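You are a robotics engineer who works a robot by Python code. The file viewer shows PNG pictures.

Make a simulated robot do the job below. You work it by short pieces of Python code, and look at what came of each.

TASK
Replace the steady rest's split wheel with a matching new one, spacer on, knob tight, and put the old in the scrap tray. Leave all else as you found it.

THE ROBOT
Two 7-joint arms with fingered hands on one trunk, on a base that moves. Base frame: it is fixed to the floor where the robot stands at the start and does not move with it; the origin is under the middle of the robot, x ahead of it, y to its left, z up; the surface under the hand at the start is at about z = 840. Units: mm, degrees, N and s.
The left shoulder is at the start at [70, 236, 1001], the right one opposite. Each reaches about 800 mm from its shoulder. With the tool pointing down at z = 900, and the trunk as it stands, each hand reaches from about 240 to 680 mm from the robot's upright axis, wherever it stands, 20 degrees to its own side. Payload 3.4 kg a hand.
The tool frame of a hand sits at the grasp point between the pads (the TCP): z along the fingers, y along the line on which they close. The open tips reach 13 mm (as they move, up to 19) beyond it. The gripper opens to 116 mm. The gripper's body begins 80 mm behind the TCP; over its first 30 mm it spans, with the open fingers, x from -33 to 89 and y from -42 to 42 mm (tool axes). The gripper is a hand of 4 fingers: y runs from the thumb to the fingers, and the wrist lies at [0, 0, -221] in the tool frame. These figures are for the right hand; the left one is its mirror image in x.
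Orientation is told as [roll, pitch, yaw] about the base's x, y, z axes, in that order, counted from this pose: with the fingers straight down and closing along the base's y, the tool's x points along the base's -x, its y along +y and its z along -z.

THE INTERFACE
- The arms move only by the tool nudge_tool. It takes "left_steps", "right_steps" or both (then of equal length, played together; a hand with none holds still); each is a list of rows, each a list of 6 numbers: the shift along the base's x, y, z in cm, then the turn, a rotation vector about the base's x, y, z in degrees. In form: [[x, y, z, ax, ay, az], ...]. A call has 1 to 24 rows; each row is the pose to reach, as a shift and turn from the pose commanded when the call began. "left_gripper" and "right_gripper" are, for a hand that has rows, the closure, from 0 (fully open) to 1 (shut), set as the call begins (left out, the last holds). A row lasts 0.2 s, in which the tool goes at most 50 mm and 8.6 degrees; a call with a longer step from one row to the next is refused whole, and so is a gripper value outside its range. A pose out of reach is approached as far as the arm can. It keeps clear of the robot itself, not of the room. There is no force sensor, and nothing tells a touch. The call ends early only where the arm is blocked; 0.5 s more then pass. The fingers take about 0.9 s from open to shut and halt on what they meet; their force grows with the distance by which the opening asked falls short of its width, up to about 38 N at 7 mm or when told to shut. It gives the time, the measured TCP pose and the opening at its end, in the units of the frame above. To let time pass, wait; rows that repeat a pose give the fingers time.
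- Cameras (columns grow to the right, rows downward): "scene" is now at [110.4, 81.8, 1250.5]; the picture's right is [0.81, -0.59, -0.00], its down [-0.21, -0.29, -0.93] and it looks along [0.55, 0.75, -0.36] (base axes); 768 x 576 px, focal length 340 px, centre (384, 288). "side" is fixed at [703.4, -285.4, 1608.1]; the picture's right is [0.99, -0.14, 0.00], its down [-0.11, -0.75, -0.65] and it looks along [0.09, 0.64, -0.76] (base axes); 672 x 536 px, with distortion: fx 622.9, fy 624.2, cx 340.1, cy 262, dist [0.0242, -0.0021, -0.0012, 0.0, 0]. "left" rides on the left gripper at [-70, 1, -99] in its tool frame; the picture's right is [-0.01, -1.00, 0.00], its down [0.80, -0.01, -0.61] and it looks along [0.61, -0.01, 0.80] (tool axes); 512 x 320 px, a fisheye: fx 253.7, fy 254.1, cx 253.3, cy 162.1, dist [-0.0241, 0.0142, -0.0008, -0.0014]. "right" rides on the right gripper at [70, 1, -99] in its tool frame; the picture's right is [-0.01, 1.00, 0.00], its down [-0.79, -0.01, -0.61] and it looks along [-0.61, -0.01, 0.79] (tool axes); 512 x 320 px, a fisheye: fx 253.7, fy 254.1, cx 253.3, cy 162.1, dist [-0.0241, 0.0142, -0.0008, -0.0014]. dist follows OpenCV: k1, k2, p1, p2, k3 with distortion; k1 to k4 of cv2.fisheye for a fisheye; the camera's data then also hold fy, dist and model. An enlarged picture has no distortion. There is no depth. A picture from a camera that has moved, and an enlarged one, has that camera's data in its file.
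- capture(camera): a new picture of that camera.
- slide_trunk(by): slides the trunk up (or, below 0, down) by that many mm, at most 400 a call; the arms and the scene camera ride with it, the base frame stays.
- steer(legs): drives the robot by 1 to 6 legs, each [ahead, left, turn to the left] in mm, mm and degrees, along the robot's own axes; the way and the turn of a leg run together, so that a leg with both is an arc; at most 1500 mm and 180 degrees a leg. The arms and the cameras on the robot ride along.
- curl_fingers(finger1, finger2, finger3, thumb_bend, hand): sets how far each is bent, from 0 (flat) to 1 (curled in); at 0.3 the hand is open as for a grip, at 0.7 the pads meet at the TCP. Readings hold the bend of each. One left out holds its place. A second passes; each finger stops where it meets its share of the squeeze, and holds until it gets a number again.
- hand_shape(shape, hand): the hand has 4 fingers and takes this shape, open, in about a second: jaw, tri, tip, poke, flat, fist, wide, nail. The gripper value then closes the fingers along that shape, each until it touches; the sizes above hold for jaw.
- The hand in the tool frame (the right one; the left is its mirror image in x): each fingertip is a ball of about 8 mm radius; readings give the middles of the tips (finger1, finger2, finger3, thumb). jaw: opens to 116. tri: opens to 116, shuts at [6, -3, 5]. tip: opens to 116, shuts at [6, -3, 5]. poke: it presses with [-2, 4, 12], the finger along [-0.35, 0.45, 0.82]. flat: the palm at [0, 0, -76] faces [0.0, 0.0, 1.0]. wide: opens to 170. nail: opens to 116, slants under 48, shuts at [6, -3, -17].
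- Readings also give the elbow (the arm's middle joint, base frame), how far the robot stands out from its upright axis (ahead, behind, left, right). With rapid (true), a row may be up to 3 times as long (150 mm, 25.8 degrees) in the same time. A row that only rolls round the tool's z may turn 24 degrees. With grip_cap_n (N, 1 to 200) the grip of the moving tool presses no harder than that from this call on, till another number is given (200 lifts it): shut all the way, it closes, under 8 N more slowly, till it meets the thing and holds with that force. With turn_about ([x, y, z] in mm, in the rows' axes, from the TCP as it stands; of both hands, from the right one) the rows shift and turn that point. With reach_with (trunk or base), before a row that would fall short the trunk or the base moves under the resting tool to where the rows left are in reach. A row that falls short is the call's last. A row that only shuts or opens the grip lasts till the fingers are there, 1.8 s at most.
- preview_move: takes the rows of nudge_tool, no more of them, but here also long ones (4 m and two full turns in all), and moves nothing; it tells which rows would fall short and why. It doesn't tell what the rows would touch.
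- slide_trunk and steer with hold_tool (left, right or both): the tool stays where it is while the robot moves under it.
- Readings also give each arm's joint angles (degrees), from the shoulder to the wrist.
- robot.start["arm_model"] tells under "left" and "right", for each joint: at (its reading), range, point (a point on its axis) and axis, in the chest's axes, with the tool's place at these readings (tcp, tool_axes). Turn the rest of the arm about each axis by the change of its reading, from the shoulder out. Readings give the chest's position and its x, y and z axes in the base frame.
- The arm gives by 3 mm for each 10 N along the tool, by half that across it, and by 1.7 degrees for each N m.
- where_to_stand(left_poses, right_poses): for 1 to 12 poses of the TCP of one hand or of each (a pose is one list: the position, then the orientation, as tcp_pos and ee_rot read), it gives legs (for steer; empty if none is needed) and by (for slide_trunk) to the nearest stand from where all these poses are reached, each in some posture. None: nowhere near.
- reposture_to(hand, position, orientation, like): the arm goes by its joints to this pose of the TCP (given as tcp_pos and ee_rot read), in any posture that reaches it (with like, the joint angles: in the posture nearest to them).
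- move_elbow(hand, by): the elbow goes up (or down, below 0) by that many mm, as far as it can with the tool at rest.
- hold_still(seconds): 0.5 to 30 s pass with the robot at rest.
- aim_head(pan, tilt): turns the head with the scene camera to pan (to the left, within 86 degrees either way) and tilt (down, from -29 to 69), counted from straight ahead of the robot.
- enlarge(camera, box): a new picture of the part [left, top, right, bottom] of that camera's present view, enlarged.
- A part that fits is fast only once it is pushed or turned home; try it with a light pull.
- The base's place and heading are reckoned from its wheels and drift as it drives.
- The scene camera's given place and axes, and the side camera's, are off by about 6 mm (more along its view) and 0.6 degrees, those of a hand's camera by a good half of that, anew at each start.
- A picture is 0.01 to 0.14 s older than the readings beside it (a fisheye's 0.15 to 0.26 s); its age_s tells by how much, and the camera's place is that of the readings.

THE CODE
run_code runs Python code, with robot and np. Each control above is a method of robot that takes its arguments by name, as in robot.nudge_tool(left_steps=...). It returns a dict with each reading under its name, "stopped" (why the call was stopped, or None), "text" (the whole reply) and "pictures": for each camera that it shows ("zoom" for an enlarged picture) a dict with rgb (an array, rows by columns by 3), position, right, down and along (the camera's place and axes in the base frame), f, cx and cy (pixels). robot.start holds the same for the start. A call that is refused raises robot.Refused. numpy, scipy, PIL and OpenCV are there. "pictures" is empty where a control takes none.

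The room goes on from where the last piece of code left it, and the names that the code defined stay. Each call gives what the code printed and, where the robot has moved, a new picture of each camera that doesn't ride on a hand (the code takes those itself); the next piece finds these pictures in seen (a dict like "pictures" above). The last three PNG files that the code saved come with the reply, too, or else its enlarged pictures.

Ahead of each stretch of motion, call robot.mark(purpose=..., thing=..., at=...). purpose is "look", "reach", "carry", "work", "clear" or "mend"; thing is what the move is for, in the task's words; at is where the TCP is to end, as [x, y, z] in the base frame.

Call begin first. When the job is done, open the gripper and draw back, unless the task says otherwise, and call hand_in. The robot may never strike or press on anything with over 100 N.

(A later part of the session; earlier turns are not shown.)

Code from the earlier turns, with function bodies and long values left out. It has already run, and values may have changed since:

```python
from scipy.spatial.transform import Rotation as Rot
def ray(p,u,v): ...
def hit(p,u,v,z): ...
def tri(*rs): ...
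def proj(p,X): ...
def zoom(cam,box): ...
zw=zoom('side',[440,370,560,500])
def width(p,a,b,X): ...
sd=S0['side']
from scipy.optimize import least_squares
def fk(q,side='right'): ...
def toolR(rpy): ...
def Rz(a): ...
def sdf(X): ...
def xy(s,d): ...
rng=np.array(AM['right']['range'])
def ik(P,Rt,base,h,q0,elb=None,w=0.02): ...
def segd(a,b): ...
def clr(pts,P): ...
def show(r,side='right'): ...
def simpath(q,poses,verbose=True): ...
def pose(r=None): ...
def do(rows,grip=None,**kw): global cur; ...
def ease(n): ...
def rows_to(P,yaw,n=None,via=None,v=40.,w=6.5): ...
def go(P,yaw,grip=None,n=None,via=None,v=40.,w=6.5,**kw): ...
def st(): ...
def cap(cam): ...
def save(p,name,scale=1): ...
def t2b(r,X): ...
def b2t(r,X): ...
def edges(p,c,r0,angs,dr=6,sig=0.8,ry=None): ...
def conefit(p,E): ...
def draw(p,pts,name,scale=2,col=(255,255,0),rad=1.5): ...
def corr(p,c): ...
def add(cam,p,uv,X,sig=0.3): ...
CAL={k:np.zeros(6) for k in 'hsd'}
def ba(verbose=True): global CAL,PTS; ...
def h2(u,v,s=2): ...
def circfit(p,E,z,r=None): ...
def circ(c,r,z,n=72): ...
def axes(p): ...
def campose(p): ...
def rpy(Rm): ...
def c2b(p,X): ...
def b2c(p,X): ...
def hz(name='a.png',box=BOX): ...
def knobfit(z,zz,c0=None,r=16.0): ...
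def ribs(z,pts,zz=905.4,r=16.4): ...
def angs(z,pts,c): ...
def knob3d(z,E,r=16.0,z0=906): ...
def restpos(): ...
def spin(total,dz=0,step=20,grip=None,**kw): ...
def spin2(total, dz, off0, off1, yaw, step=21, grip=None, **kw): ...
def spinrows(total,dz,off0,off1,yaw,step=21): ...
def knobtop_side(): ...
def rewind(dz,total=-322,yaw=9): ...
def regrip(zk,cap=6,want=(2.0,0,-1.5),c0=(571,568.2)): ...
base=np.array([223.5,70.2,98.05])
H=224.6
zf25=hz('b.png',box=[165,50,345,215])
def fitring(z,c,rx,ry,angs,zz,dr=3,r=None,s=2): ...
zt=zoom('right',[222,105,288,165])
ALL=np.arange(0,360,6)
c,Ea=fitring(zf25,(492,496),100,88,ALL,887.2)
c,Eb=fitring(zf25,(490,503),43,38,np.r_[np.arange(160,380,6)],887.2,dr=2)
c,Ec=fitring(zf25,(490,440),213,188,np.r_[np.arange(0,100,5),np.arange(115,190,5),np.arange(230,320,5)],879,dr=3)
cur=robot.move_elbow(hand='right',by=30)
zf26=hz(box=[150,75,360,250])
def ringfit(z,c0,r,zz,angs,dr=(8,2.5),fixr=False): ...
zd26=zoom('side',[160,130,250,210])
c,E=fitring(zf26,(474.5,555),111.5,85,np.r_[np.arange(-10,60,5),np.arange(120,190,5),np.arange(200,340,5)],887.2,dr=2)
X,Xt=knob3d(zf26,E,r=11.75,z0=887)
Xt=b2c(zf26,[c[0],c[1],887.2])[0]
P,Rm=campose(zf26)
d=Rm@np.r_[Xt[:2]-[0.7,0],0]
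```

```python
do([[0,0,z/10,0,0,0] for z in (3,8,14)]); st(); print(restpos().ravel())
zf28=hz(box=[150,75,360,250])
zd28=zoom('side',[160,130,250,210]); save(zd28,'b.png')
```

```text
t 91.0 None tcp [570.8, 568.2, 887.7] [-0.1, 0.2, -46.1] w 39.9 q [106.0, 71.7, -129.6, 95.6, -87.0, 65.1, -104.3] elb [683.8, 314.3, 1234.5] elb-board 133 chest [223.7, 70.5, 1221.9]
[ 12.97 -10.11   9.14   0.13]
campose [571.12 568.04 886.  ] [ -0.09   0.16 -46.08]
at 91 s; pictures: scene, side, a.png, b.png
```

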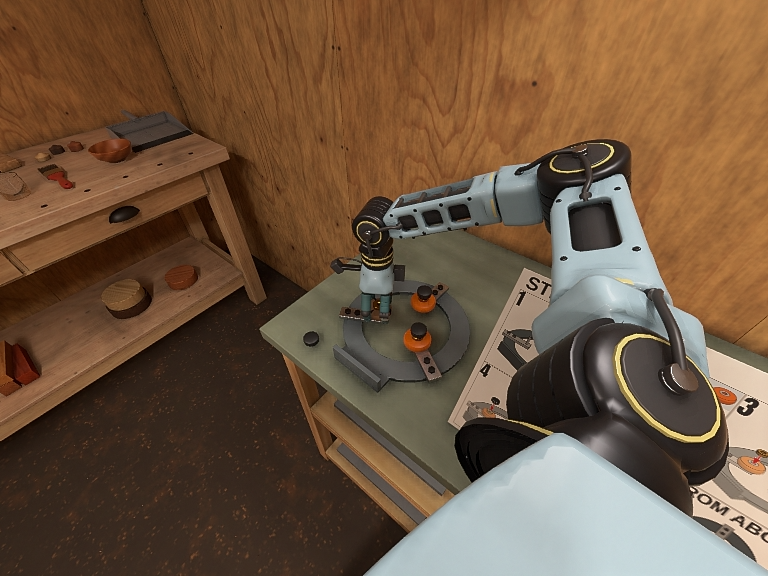

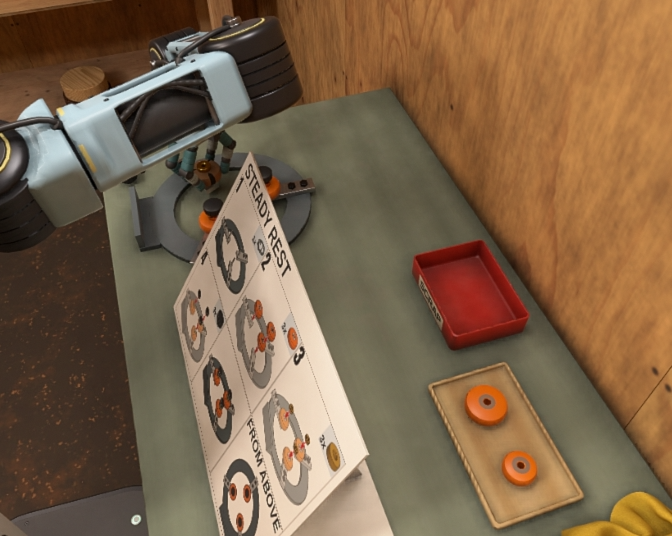

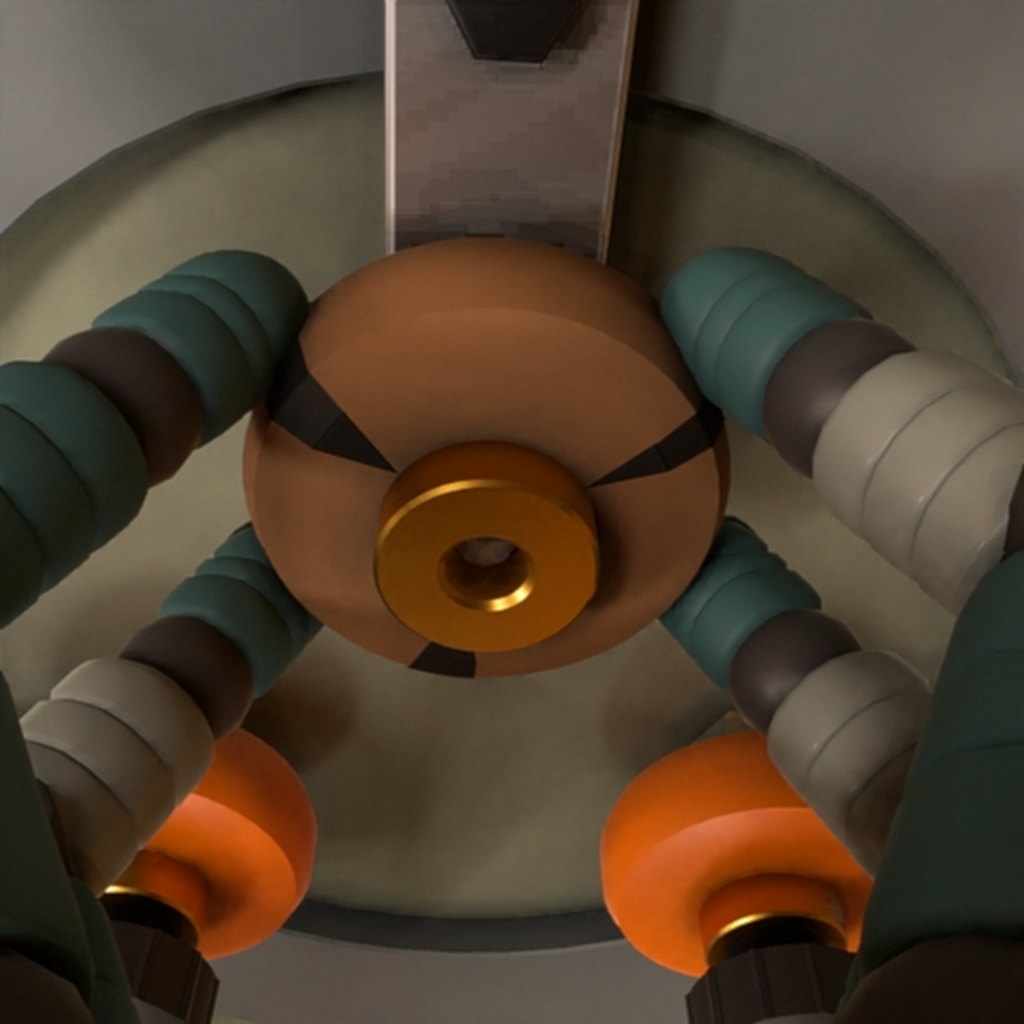

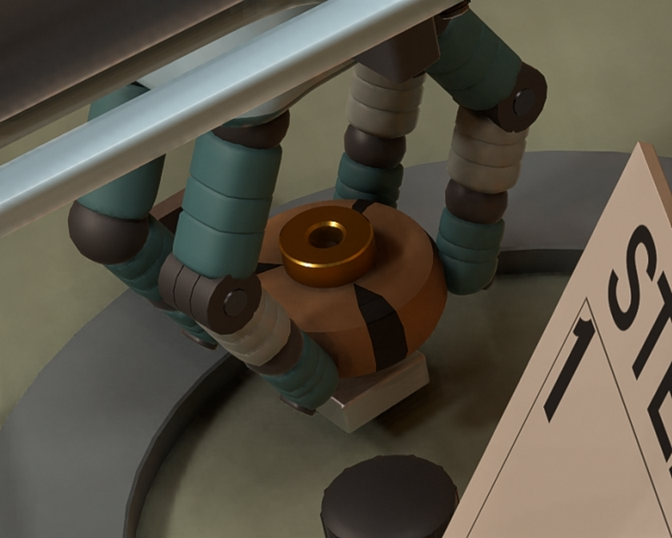

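```python
do([[0,0,z/10,0,0,0] for z in (5,12,19,24)]); st()
REFBOX=[130,20,380,250]
ref=hz('a.png',box=REFBOX); ref_full=cap('right')
refd=zoom('side',[160,130,250,210]); refs=zoom('scene',[345,280,409,335])
p,_=pose()
go((465,688,863),-80,via=[p+[0,0,34],(470,682,940)],v=18,w=4)
zf29=hz('b.png',box=REFBOX)
zs29=zoom('scene',[280,280,370,350]); save(zs29,'c.png')
```

```text
t 92.3 None tcp [570.5, 569.9, 909.9] [-0.1, 0.2, -46.1] w 39.9 q [105.6, 74.0, -124.4, 97.3, -88.0, 70.1, -104.2] elb [689.5, 304.2, 1235.0] elb-board 133 chest [223.8, 70.5, 1222.1]
campose [571.58 568.3  908.55] [  0.04   0.21 -46.14]
t 95.8 None tcp [465.6, 686.9, 865.0] [0.4, -0.3, -79.7] w 39.9 q [88.0, 37.5, -116.2, 57.6, -76.3, 66.5, -74.7] elb [557.7, 419.5, 1202.5] elb-board 176 chest [223.5, 71.3, 1223.8]
campose [465.43 687.11 863.93] [  0.5   -0.11 -79.64]
at 96 s; pictures: scene, side, a.png, b.png, c.png
```

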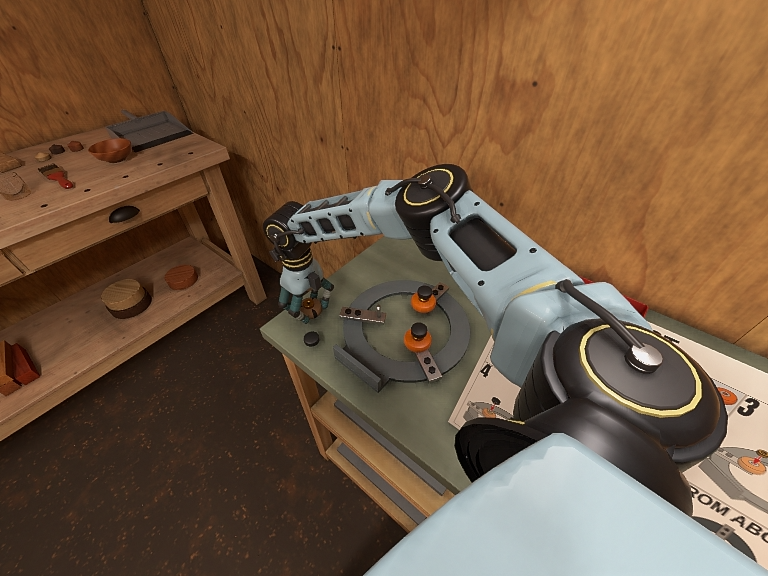

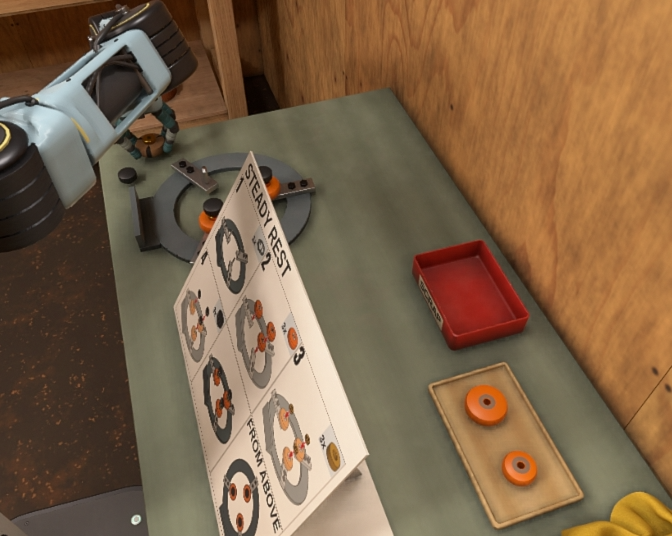

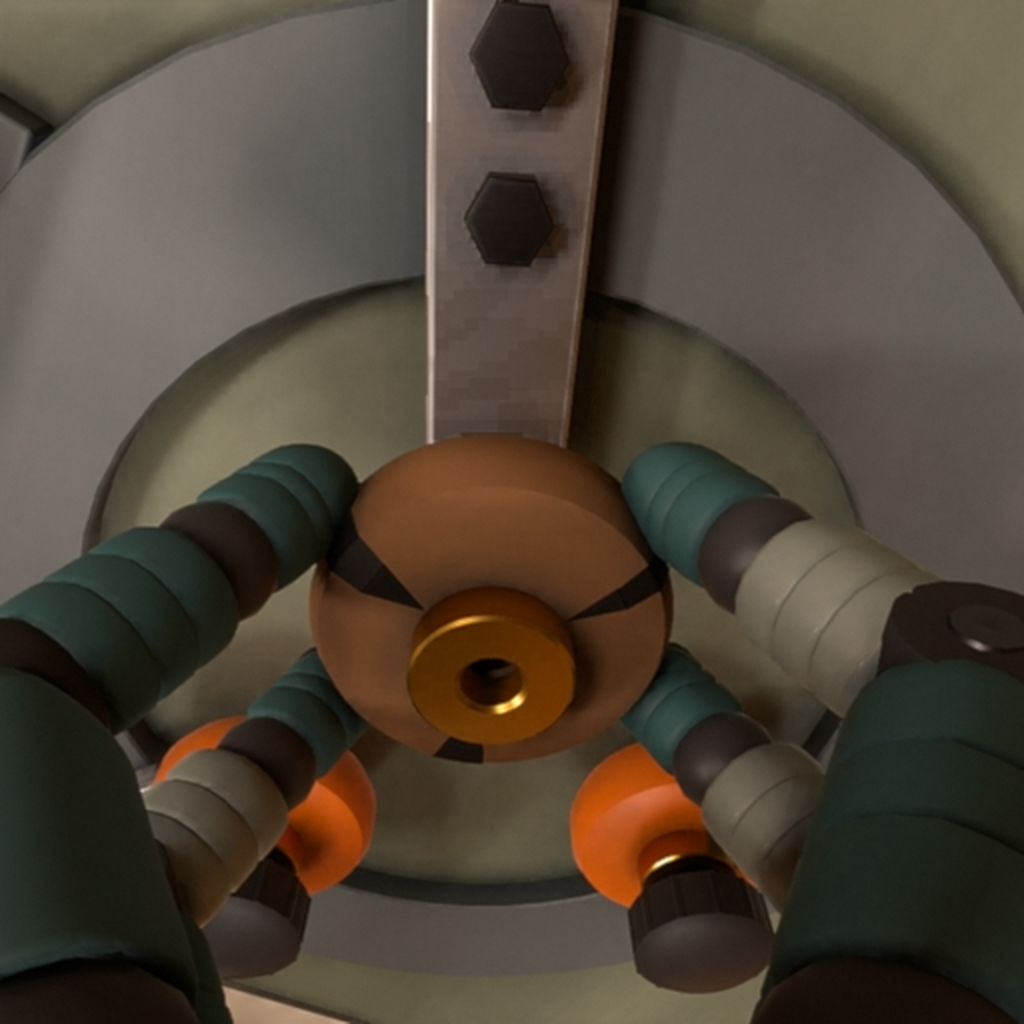

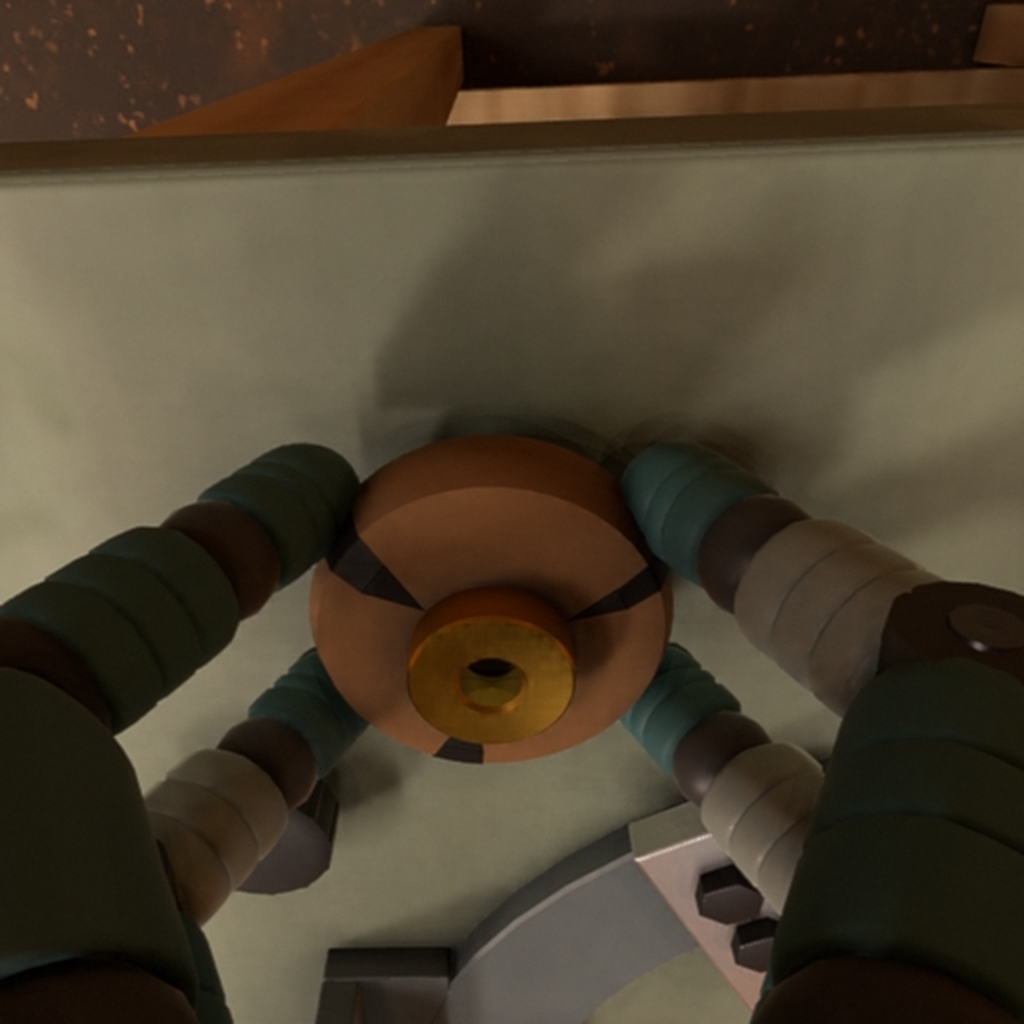

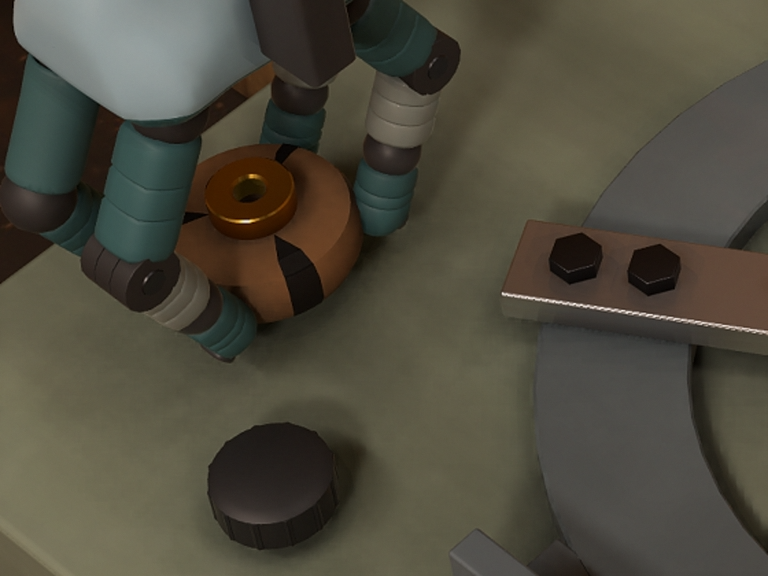

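```python
do([[0,0,z/10,-0.4*abs(z)/12.5,0.2*abs(z)/12.5,0] for z in (-4,-8,-10.5,-12.5)]); st()
zf30=hz(None,box=REFBOX)
zs30=zoom('scene',[280,280,370,350]); save(zs30,'b.png')
robot.mark(purpose='clear',thing='split wheel',at=[465,688,900])
do([[0,0,0.15,0,0,0]]*3,grip=1-64/116); st()
zf31=hz('a.png',box=[150,75,360,250])
sdc=corr(zw,CAL['d']); print('new',hit(sdc,282,132,861),hit(sdc,278,148,851))
sd_c=corr(sd,CAL['d'])
for n,(u,v),z in [('scrap',(413,255),872),('scrap',(483,240),872),('scrap',(528,316),872),('scrap',(452,335),872),('btl',(250,151),1108),('btr',(368,456),1108),('stud',(204,170),897)]: print(n,hit(sd_c,u,v,z))
```

```text
t 97.3 None tcp [464.2, 687.5, 853.5] [0.2, -0.5, -80.1] w 40.0 q [86.3, 36.5, -115.9, 55.6, -75.9, 65.7, -75.2] elb [556.7, 424.9, 1196.8] elb-board 176 chest [223.1, 70.8, 1223.9]
campose [464.79 686.34 852.5 ] [  0.24  -0.4  -80.04]
t 98.5 None tcp [465.2, 688.1, 852.6] [0.0, -0.6, -80.2] w 67.5 q [86.1, 36.3, -115.7, 54.9, -75.6, 65.9, -75.7] elb [558.2, 425.1, 1194.3] elb-board 173 chest [223.2, 70.8, 1223.8]
campose [464.62 686.84 852.77] [  0.09  -0.54 -80.18]
new [940.86  83.35 861.  ] [941.21  82.94 851.  ]
scrap [894.93 340.77 872.  ]
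scrap [1012.66  356.93  872.  ]
scrap [1035.18  203.08  872.  ]
scrap [918.33 185.64 872.  ]
btl [ 665.91  336.82 1108.  ]
btr [ 748.46  -74.2  1108.  ]
stud [571.56 559.17 897.  ]
at 99 s; pictures: scene, side, b.png, a.png
```

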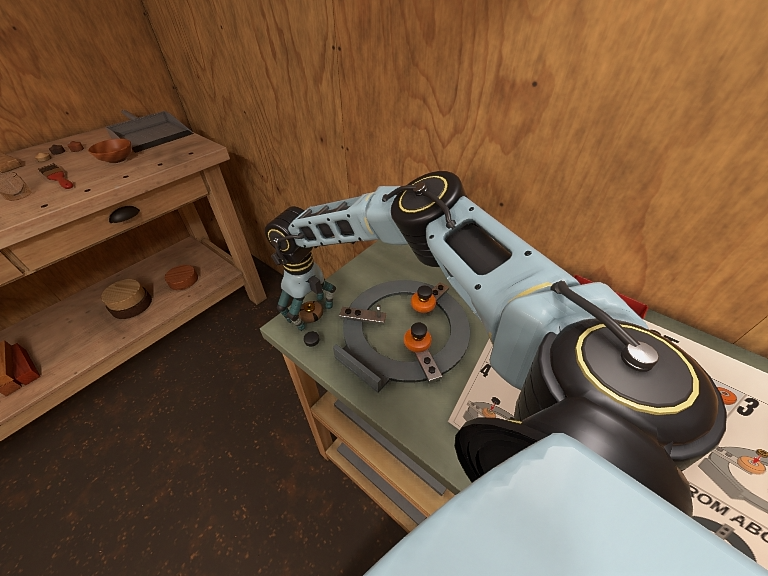

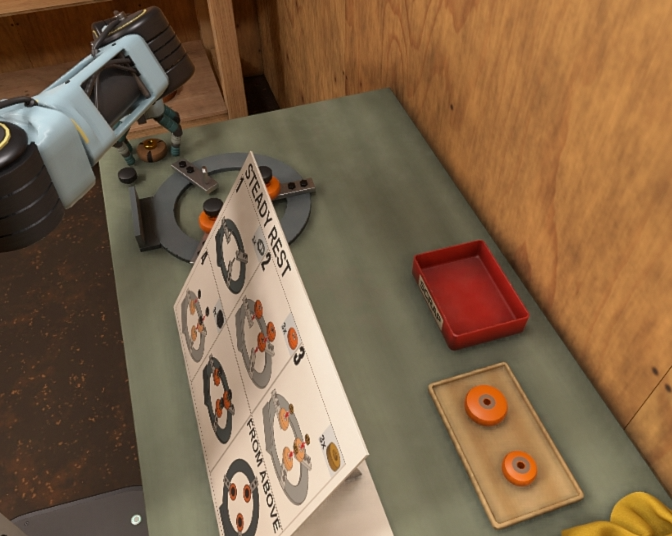

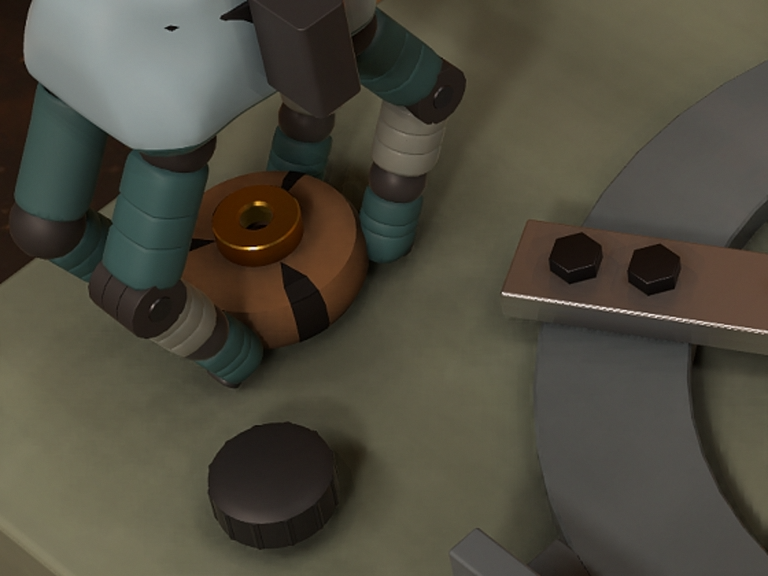

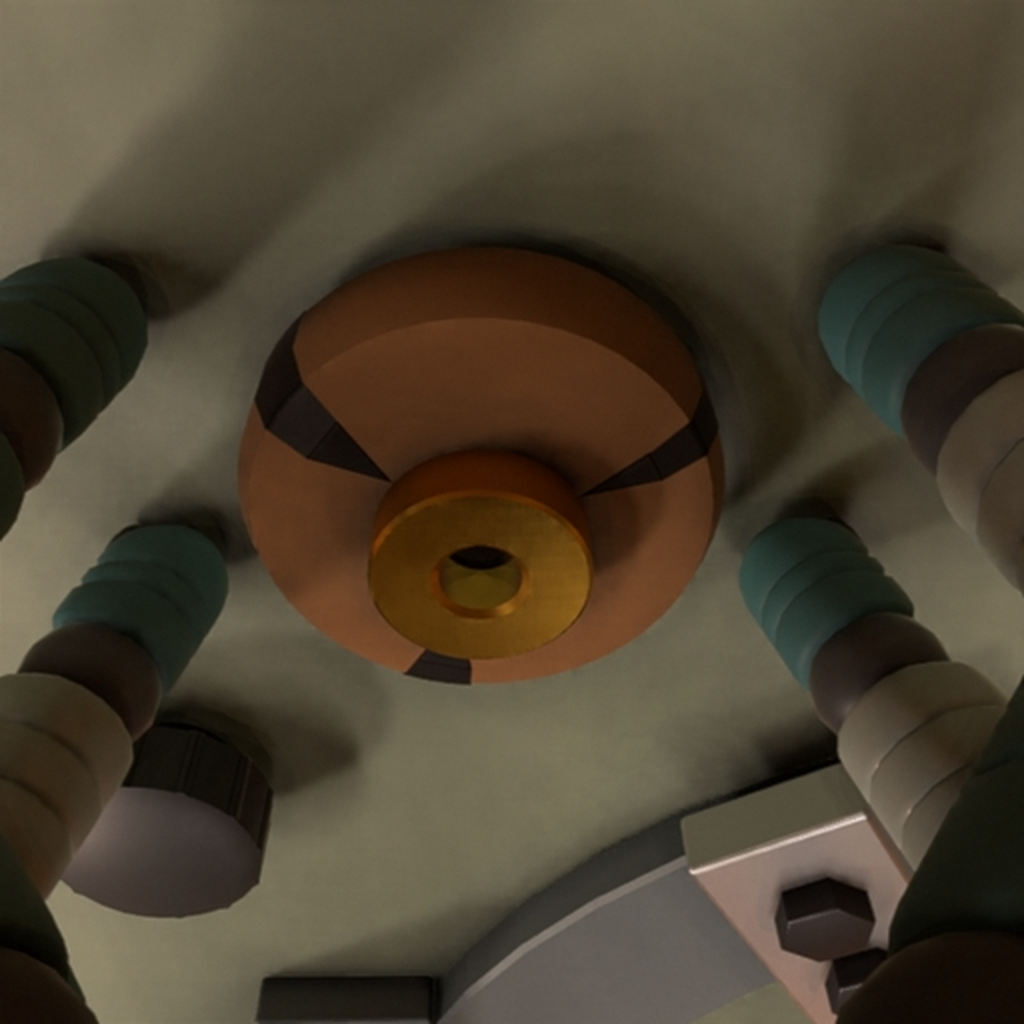

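```python
BT=np.array([[666,337,1108.],[748,-74,1108.]]); BB=np.array([[516,308,842.],[600,-109,842.]])
bp=np.array([ (BT[0]*(1-a)+BT[1]*a)*(1-b)+(BB[0]*(1-a)+BB[1]*a)*b for a in np.linspace(0,1,43) for b in np.linspace(0,1,16)])
OLD=np.array([465.5,687.0]); 
c,E=fitring(zf31,(481,575),112,85,np.arange(0,360,6),867,dr=2); print(c,knob3d(zf31,E,r=11.7,z0=867))
qn=np.array(cur['right_joint angles']); p,_=pose()
rows=rows_to((900,330,1030),-140,via=[p+[0,0,70],(600,640,1010),(800,520,1030)],v=42)
poses=[(p+np.array(x[:3])*10,-80+x[5]) for x in rows]; print(len(rows))
q=simpath(qn,poses)
q=simpath(q,[((915,250,1020),-150),((930,165,990),-160),((941,83,950),-170),((941,83,900),-170),((941,83,856),-170)])
print(robot.preview_move(right_steps=[[float(v) for v in x] for x in rows])['text'])
```

```text
[464.23 684.45  12.14] (array([463.84, 687.28, 870.2 ]), array([  0.4 ,  -0.66, -17.44]))
18
[465.2  688.1  873.69] -82 [  88.47   37.53 -115.85   57.55  -75.99   67.09  -72.62] e0.0 elb [ 561.61  421.38 1206.92] [164, 167, 383]
[467.96 687.12 899.49] -84 [  91.88   39.58 -115.86   60.77  -76.11   69.55  -69.4 ] e0.0 elb [ 570.47  417.87 1220.57] [166, 168, 381]
[482.81 681.82 925.66] -87 [  95.63   43.48 -116.04   64.9   -76.43   72.05  -66.65] e0.0 elb [ 587.03  408.93 1234.26] [163, 165, 374]
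[507.76 672.91 948.81] -90 [  99.27   48.59 -116.36   68.97  -76.99   74.49  -64.64] e0.0 elb [ 607.86  394.9  1245.2 ] [158, 160, 360]
[538.61 661.91 970.19] -94 [ 102.82   54.16 -116.67   72.27  -77.74   77.19  -63.34] e0.0 elb [ 629.11  377.36 1253.04] [154, 155, 343]
[573.86 647.37 988.62] -97 [ 106.28   60.25 -116.96   75.14  -78.93   80.04  -62.49] e0.0 elb [ 650.38  356.06 1257.15] [150, 151, 322]
[ 612.24  628.96 1002.89] -101 [ 109.52   66.79 -117.13   77.56  -80.67   82.98  -62.1 ] e0.0 elb [ 670.55  331.51 1256.82] [147, 147, 297]
[ 652.42  607.54 1012.97] -106 [ 112.39   73.44 -116.99   79.19  -82.93   85.98  -62.3 ] e0.0 elb [ 687.96  305.29 1252.2 ] [142, 143, 271]
[ 693.25  584.05 1019.32] -110 [ 114.77   79.85 -116.42   79.77  -85.58   88.91  -63.17] e0.0 elb [ 701.54  279.33 1244.34] [134, 138, 249]
[ 733.06  558.38 1023.17] -114 [ 116.7    85.91 -115.28   79.56  -88.55   91.77  -64.54] e0.0 elb [ 711.36  254.46 1234.52] [126, 130, 231]
[ 769.15  529.01 1026.18] -118 [ 118.28   91.97 -113.27   79.56  -91.95   94.83  -65.92] e0.0 elb [ 718.21  229.44 1223.06] [115, 119, 218]
[ 800.53  496.99 1028.31] -122 [ 119.3    97.86 -110.45   79.84  -95.48   97.86  -67.29] e0.0 elb [ 722.01  204.98 1210.96] [104, 107, 209]
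[ 825.89  463.07 1029.4 ] -126 [ 119.67  103.61 -107.03   80.75  -98.8   100.67  -68.47] e0.0 elb [ 723.06  180.8  1198.96] [93, 95, 204]
[ 846.44  429.8  1029.85] -130 [ 119.5   108.77 -103.54   81.63 -101.57  102.99  -69.65] e0.0 elb [ 721.78  158.72 1188.7 ] [83, 83, 203]
[ 863.66  399.05 1030.  ] -133 [ 119.03  113.06 -100.33   81.99 -103.76  104.71  -70.98] e0.0 elb [ 719.13  140.03 1180.97] [74, 74, 207]
[ 878.03  371.75 1030.  ] -136 [ 118.44  116.47  -97.56   81.85 -105.45  105.92  -72.35] e0.0 elb [ 716.01  124.89 1175.56] [68, 68, 215]
[ 890.18  348.66 1030.  ] -138 [ 117.84  119.01  -95.28   81.19 -106.75  106.69  -73.73] e0.0 elb [ 713.12  113.45 1172.21] [64, 64, 222]
[ 900.  330. 1030.] -140 [ 117.29  120.81  -93.48   80.29 -107.75  107.15  -74.97] e0.0 elb [ 710.77  105.14 1170.29] [62, 62, 228]
[ 915.  250. 1020.] -150 [ 115.42  131.26  -88.31   82.37 -110.27  107.96  -74.37] e0.0 elb [ 691.81   60.12 1157.33] [57, 56, 227]
[930. 165. 990.] -160 [ 114.53  140.61  -86.69   79.49 -112.83  104.54  -76.62] e0.0 elb [ 667.84   23.78 1146.04] [71, 50, 225]
[941.  83. 950.] -170 [ 135.59  144.    -75.94   71.29 -141.9   111.15  -90.03] e0.3 elb [ 651.49   49.93 1083.32] [49, 6, 220]
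[941.  83. 900.] -170 [ 151.18  144.    -73.06   68.2  -160.9   108.85  -99.9 ] e0.2 elb [ 645.2    91.71 1049.18] [31, 6, 220]
[941.  83. 856.] -170 [ 152.16  144.    -75.28   60.63 -161.    101.85 -100.73] e4.7 elb [ 644.88   95.74 1047.06] [29, 4, 229]
every row is in reach
right fingertips at the last pose, as now bent (base frame): [[944.0, 307.0, 1027.0], [911.0, 287.0, 1027.0], [859.0, 348.0, 1026.0], [887.0, 374.0, 1027.0]]
at 99 s; pictures: scene, side
```

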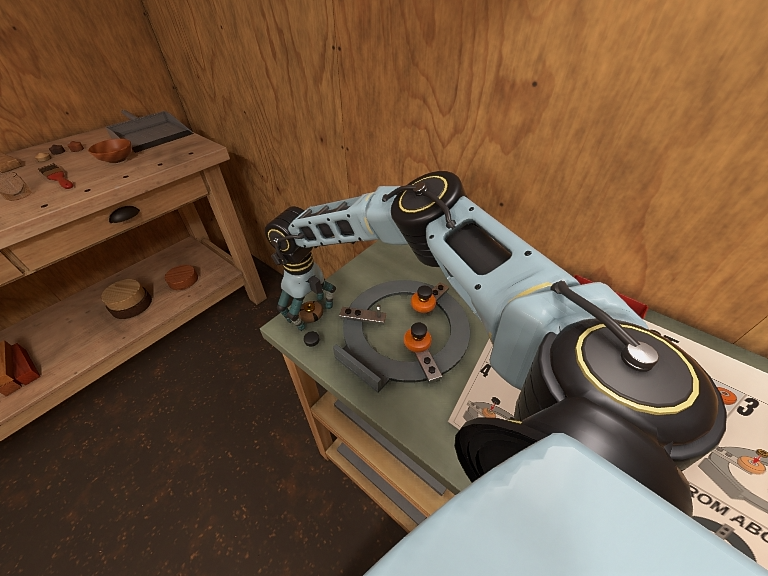

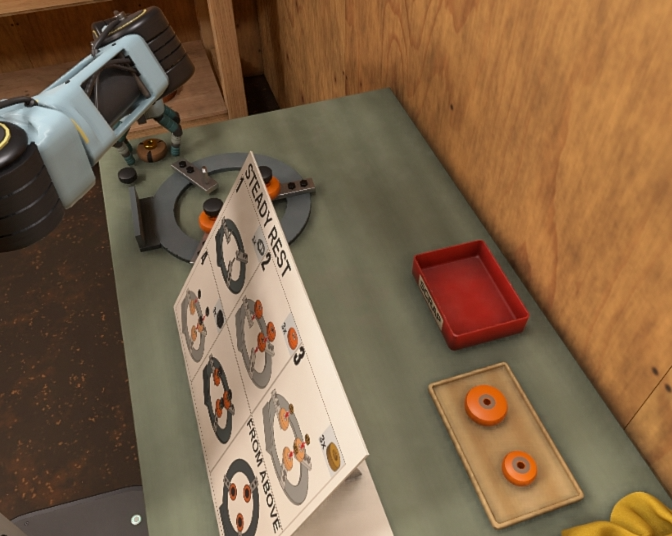

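```python
def ik2(P,yaw,q0):
    # min-norm step with a soft push off the joint limits, like the arm's own behaviour so far
    Rb=Rz(base[2]); o=np.array([base[0],base[1],1001+H]); Pl=Rb.T@(np.array(P,float)-o); Rl=Rb.T@toolR([0,0,yaw])
    m=0.1*(rng[:,1]-rng[:,0]); m[6]=5
    def f(q):
        p,Rm,pts=fk(q)
        v=np.maximum(0,q-(rng[:,1]-m))+np.minimum(0,q-(rng[:,0]+m))
        return np.r_[p-Pl,200*Rot.from_matrix(Rm@Rl.T).as_rotvec(),0.05*(q-q0),0.025*v]
    s=least_squares(f,np.clip(q0,rng[:,0]+1.1,rng[:,1]-1.1),bounds=(rng[:,0]+1,rng[:,1]-1))
    p,Rm,pts=fk(s.x); return s.x,np.linalg.norm(s.fun[:6]),(Rb@pts.T).T+o
def path(pts,yaws,step=40):
    out=[]
    for (a,b,ya,yb) in zip(pts[:-1],pts[1:],yaws[:-1],yaws[1:]):
        a=np.array(a,float);b=np.array(b,float); n=int(np.ceil(np.linalg.norm(b-a)/step))
        out+=[(a+(b-a)*t,ya+(yb-ya)*t) for t in np.arange(1,n+1)/n]
    return out
def sim2(q,poses,every=2):
    for i,(P,y) in enumerate(poses):
        q,e,pts=ik2(P,y,q)
        if i%every==0 or i==len(poses)-1: print(np.round(P),round(y),np.round(q),'e%.1f'%e,'elb',np.round(pts[3]),clr(pts,P))
    return q
print('A: up and over')
qa=sim2(qn,path([p,p+[0,0,60],(640,600,1090),(840,420,1130)],[-80,-80,-105,-130]),3)
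print('raise elbow')
for el in (50,80,110,140,170):
    qq,e,pts=ik((840,420,1130),toolR([0,0,-130]),base,H,qa,elb=el); print(el,np.round(qq),round(e,1),np.round(pts[3]))
print('B at the spare, then back to the stud')
qb,e,pts=ik((941,83,856),toolR([0,0,-170]),base,H,np.array([25,115,-118,62,0,45,-108.]),w=0.02); print(qb,e,pts[3],clr(pts,(941,83,856)))
qb2=sim2(qb,path([(941,83,856),(941,83,980),(900,330,1020),(790,510,1020),(572,569,960),(572,569,874)],[-170,-170,-130,-95,-46,-46]))
```

```text
A: up and over
[465. 688. 883.] -80 [  90.   38. -116.   59.  -76.   68.  -74.] e0.0 elb [ 564.  421. 1211.] [165, 167, 383]
[515. 663. 963.] -87 [ 102.   52. -116.   73.  -78.   76.  -67.] e0.0 elb [ 620.  385. 1251.] [156, 158, 349]
[ 590.  625. 1039.] -98 [ 114.   66. -116.   81.  -80.   88.  -62.] e0.0 elb [ 669.  331. 1267.] [157, 159, 297]
[ 669.  574. 1096.] -109 [ 124.   79. -113.   84.  -85.  101.  -60.] e0.0 elb [ 701.  277. 1258.] [146, 152, 237]
[ 754.  497. 1113.] -119 [ 130.   95. -107.   87.  -95.  113.  -62.] e0.0 elb [ 721.  216. 1220.] [113, 116, 183]
[ 840.  420. 1130.] -130 [ 95. 105. -70.  80. -96. 114. -69.] e0.0 elb [ 724.  165. 1231.] [122, 125, 194]
raise elbow
50 [ 62. 111. -51.  80. -83. 104. -69.] 0.0 [ 719.  151. 1276.]
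80 [ 48. 115. -46.  80. -74.  97. -70.] 0.0 [ 711.  147. 1306.]
110 [ 36. 121. -45.  80. -66.  91. -72.] 0.0 [ 701.  149. 1336.]
140 [ 26. 127. -45.  80. -56.  84. -76.] 0.0 [ 686.  157. 1366.]
170 [ 15. 133. -47.  80. -44.  78. -82.] 0.0 [ 665.  174. 1396.]
B at the spare, then back to the stud
[  40.24  112.58 -138.05   63.65    7.58   43.58 -114.1 ] 0.010492973807760674 [ 717.14  135.41 1277.65] [164, 130, 222]
[941.  83. 887.] -170 [  34.  117. -131.   67.    5.   45. -113.] e0.0 elb [ 711.  133. 1302.] [184, 147, 220]
[941.  83. 949.] -170 [  25.  125. -122.   71.    2.   50. -111.] e0.0 elb [ 695.  131. 1343.] [215, 182, 220]
[935. 118. 986.] -164 [  18.  131. -112.   77.   -1.   52. -111.] e0.0 elb [ 680.  143. 1372.] [233, 206, 221]
[923. 189. 997.] -153 [  11.  133.  -99.   82.   -6.   51. -111.] e0.0 elb [ 671.  166. 1388.] [241, 217, 223]
[ 912.  259. 1009.] -141 [   5.  134.  -86.   83.  -10.   52. -111.] e0.0 elb [ 665.  188. 1395.] [244, 225, 226]
[ 900.  330. 1020.] -130 [  -1.  133.  -73.   80.  -15.   55. -112.] e0.0 elb [ 664.  211. 1393.] [242, 231, 228]
[ 863.  390. 1020.] -118 [  -5.  135.  -61.   84.  -19.   54. -112.] e0.0 elb [ 656.  230. 1397.] [245, 224, 204]
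[ 827.  450. 1020.] -107 [ -12.  135.  -49.   83.  -22.   55. -113.] e0.0 elb [ 650.  254. 1394.] [244, 216, 196]
[ 790.  510. 1020.] -95 [ -21.  134.  -35.   79.  -25.   57. -115.] e0.0 elb [ 644.  284. 1384.] [241, 218, 213]
[ 717.  530. 1000.] -79 [ -22.  137.  -27.   90.  -30.   51. -118.] e0.0 elb [ 630.  293. 1393.] [247, 206, 199]
[645. 549. 980.] -62 [ -28.  140.  -17.   97.  -35.   47. -121.] e0.0 elb [ 615.  313. 1392.] [250, 209, 213]
[572. 569. 960.] -46 [ -36.  143.   -5.   99.  -39.   44. -124.] e0.0 elb [ 595.  342. 1384.] [251, 226, 246]
[572. 569. 903.] -46 [ -46.  141.   -2.   96.  -42.   38. -122.] e0.0 elb [ 596.  367. 1351.] [236, 202, 246]
[572. 569. 874.] -46 [ -52.  141.    0.   94.  -43.   35. -121.] e0.0 elb [ 595.  378. 1332.] [225, 191, 246]
at 99 s; pictures: none, as the robot has not moved
```

```python
robot.mark(purpose='reach',thing='matching new wheel',at=[941,83,856])
p,_=pose()
go((735,520,1105),-115,via=[p+[0,0,75],(600,630,1070)],grip=1-57/116,v=42)
qn=np.array(cur['right_joint angles'])
qa=sim2(qn,path([pose()[0],(845,405,1130)],[-115,-135],20),1)
```

```text
t 101.6 None tcp [736.0, 519.3, 1104.6] [0.0, 0.0, -115.0] w 56.9 q [125.1, 92.0, -106.3, 86.2, -92.5, 108.6, -63.0] elb [720.2, 227.7, 1231.5] elb-board 128 chest [225.1, 69.3, 1225.7]
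[ 750.  505. 1108.] -118 [ 126.   94. -105.   86.  -94.  111.  -63.] e0.0 elb [ 720.  220. 1224.] [116, 120, 188]
[ 763.  491. 1111.] -120 [ 126.   96. -103.   86.  -96.  113.  -63.] e0.0 elb [ 721.  211. 1218.] [111, 114, 182]
[ 777.  476. 1114.] -122 [123.  98. -98.  86. -97. 114. -63.] e0.0 elb [ 723.  202. 1215.] [108, 111, 178]
[ 790.  462. 1117.] -125 [113. 100. -88.  86. -96. 114. -63.] e0.1 elb [ 724.  190. 1218.] [111, 114, 177]
[ 804.  448. 1120.] -128 [106. 102. -81.  85. -96. 114. -63.] e0.0 elb [ 724.  179. 1221.] [114, 116, 178]
[ 818.  434. 1124.] -130 [101. 104. -76.  84. -96. 114. -64.] e0.0 elb [ 725.  170. 1224.] [116, 119, 181]
[ 831.  419. 1127.] -132 [ 97. 106. -72.  83. -96. 114. -64.] e0.0 elb [ 724.  161. 1227.] [119, 122, 186]
[ 845.  405. 1130.] -135 [ 94. 107. -70.  81. -96. 114. -65.] e0.0 elb [ 724.  153. 1231.] [122, 124, 193]
at 102 s; pictures: scene, side
```

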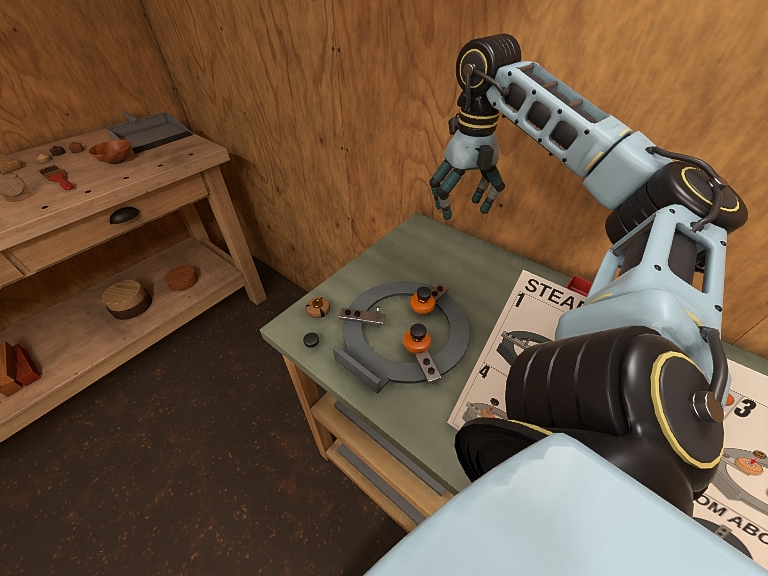

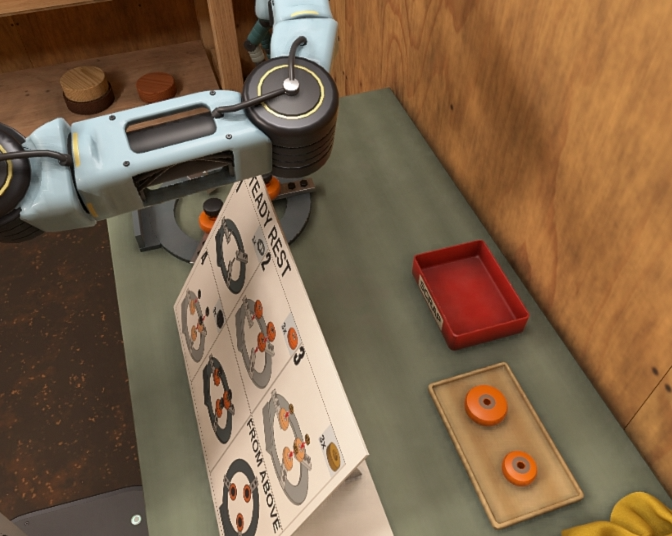

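```python
print(robot.preview_move(right_steps=[[float(v) for v in x] for x in rows_to((835,415,1135),-133)])['text'])
go((835,415,1135),-133,v=35)
if cur['right_elbow'][1]<190:
    cur=robot.move_elbow(hand='right',by=140); st()
qn=np.array(cur['right_joint angles'])
qa=sim2(qn,path([pose()[0],(925,270,1060),(941,110,990),(941,83,920),(941,83,856)],[-133,-150,-168,-170,-170],40),1)
```

```text
every row is in reach
right fingertips at the last pose, as now bent (base frame): [[873.0, 404.0, 1131.0], [848.0, 376.0, 1132.0], [795.0, 425.0, 1131.0], [820.0, 454.0, 1131.0]]
t 103.2 None tcp [835.3, 416.6, 1132.4] [-0.1, 0.1, -132.6] w 56.9 q [98.5, 105.7, -71.9, 81.6, -96.4, 115.3, -65.3] elb [722.6, 161.0, 1226.9] elb-board 121 chest [223.7, 70.2, 1226.5]
t 105.1 None tcp [832.8, 415.9, 1132.1] [0.0, 0.1, -132.5] w 56.9 q [27.0, 128.3, -45.9, 81.7, -54.8, 83.9, -73.3] elb [680.1, 148.8, 1371.2] elb-board 264 chest [224.5, 69.7, 1223.9]
[ 851.  387. 1118.] -136 [ 31. 130. -54.  83. -54.  81. -73.] e0.0 elb [ 681.  136. 1370.] [233, 256, 192]
[ 870.  358. 1103.] -140 [ 34. 132. -61.  83. -54.  79. -75.] e0.0 elb [ 680.  123. 1368.] [233, 250, 204]
[ 888.  328. 1089.] -143 [ 37. 133. -67.  82. -54.  77. -76.] e0.0 elb [ 680.  112. 1364.] [232, 244, 216]
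[ 907.  299. 1074.] -147 [ 39. 133. -73.  80. -53.  75. -78.] e0.0 elb [ 681.  104. 1358.] [229, 236, 229]
[ 925.  270. 1060.] -150 [ 42. 132. -79.  77. -53.  74. -80.] e0.0 elb [ 683.   98. 1351.] [225, 228, 241]
[ 928.  238. 1046.] -154 [ 44. 135. -85.  78. -52.  71. -80.] e0.0 elb [ 679.   83. 1350.] [226, 221, 238]
[ 931.  206. 1032.] -157 [ 47. 137. -90.  78. -52.  69. -81.] e0.0 elb [ 675.   71. 1347.] [227, 213, 235]
[ 935.  174. 1018.] -161 [ 49. 138. -96.  78. -51.  67. -81.] e0.0 elb [ 672.   59. 1343.] [226, 203, 232]
[ 938.  142. 1004.] -164 [  52.  139. -101.   76.  -51.   65.  -82.] e0.0 elb [ 670.   49. 1336.] [224, 193, 228]
[941. 110. 990.] -168 [  55.  140. -106.   74.  -50.   64.  -83.] e0.0 elb [ 668.   39. 1328.] [220, 182, 225]
[941.  96. 955.] -169 [  59.  138. -112.   73.  -50.   60.  -84.] e0.0 elb [ 674.   37. 1311.] [206, 160, 223]
[941.  83. 920.] -170 [  64.  136. -118.   70.  -51.   57.  -85.] e0.0 elb [ 680.   36. 1291.] [188, 137, 220]
[941.  83. 888.] -170 [  69.  133. -123.   67.  -51.   54.  -85.] e0.0 elb [ 687.   39. 1272.] [168, 118, 220]
[941.  83. 856.] -170 [  75.  130. -129.   64.  -52.   52.  -86.] e0.0 elb [ 692.   44. 1249.] [145, 99, 222]
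at 105 s; pictures: scene, side
```

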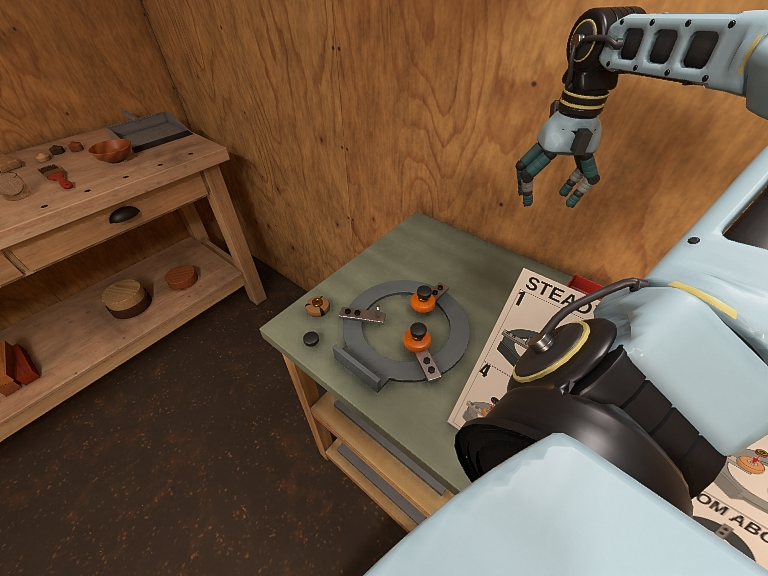

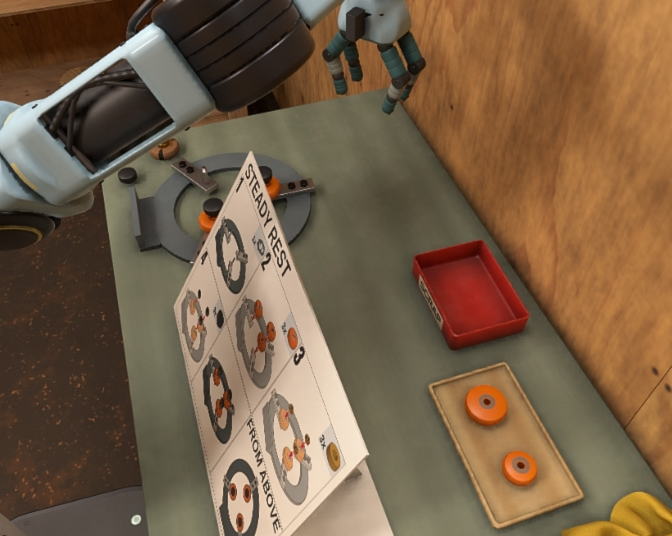

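```python
go((941,83,930),-170,via=[(925,270,1070),(941,95,1000)],v=42)
def armclr():
    q=cur['right_joint angles']; pp,RR,pts=fk(q); Ac=np.array(cur['chest axes']).T; pts=(Ac@pts.T).T+cur['chest position']; return clr(pts,cur['right_tcp_pos'])
print(armclr())
zn=hz('a.png',box=[130,0,380,230])
print(cur['right_fingertips'])
```

```text
t 108.8 None tcp [937.9, 81.7, 933.6] [-0.1, 0.0, -170.5] w 56.9 q [63.1, 137.7, -115.6, 71.1, -51.7, 58.9, -84.0] elb [668.6, 27.9, 1293.2] elb-board 194 chest [224.7, 68.8, 1222.8]
[192, 141, 219]
campose [938.99  80.6  932.53] [  -0.07    0.14 -170.46]
[[18.9, 35.8, 4.9], [-19.3, 36.0, 4.1], [-18.4, -35.7, 4.6], [18.7, -37.8, 4.3]]
at 109 s; pictures: scene, side, a.png
```

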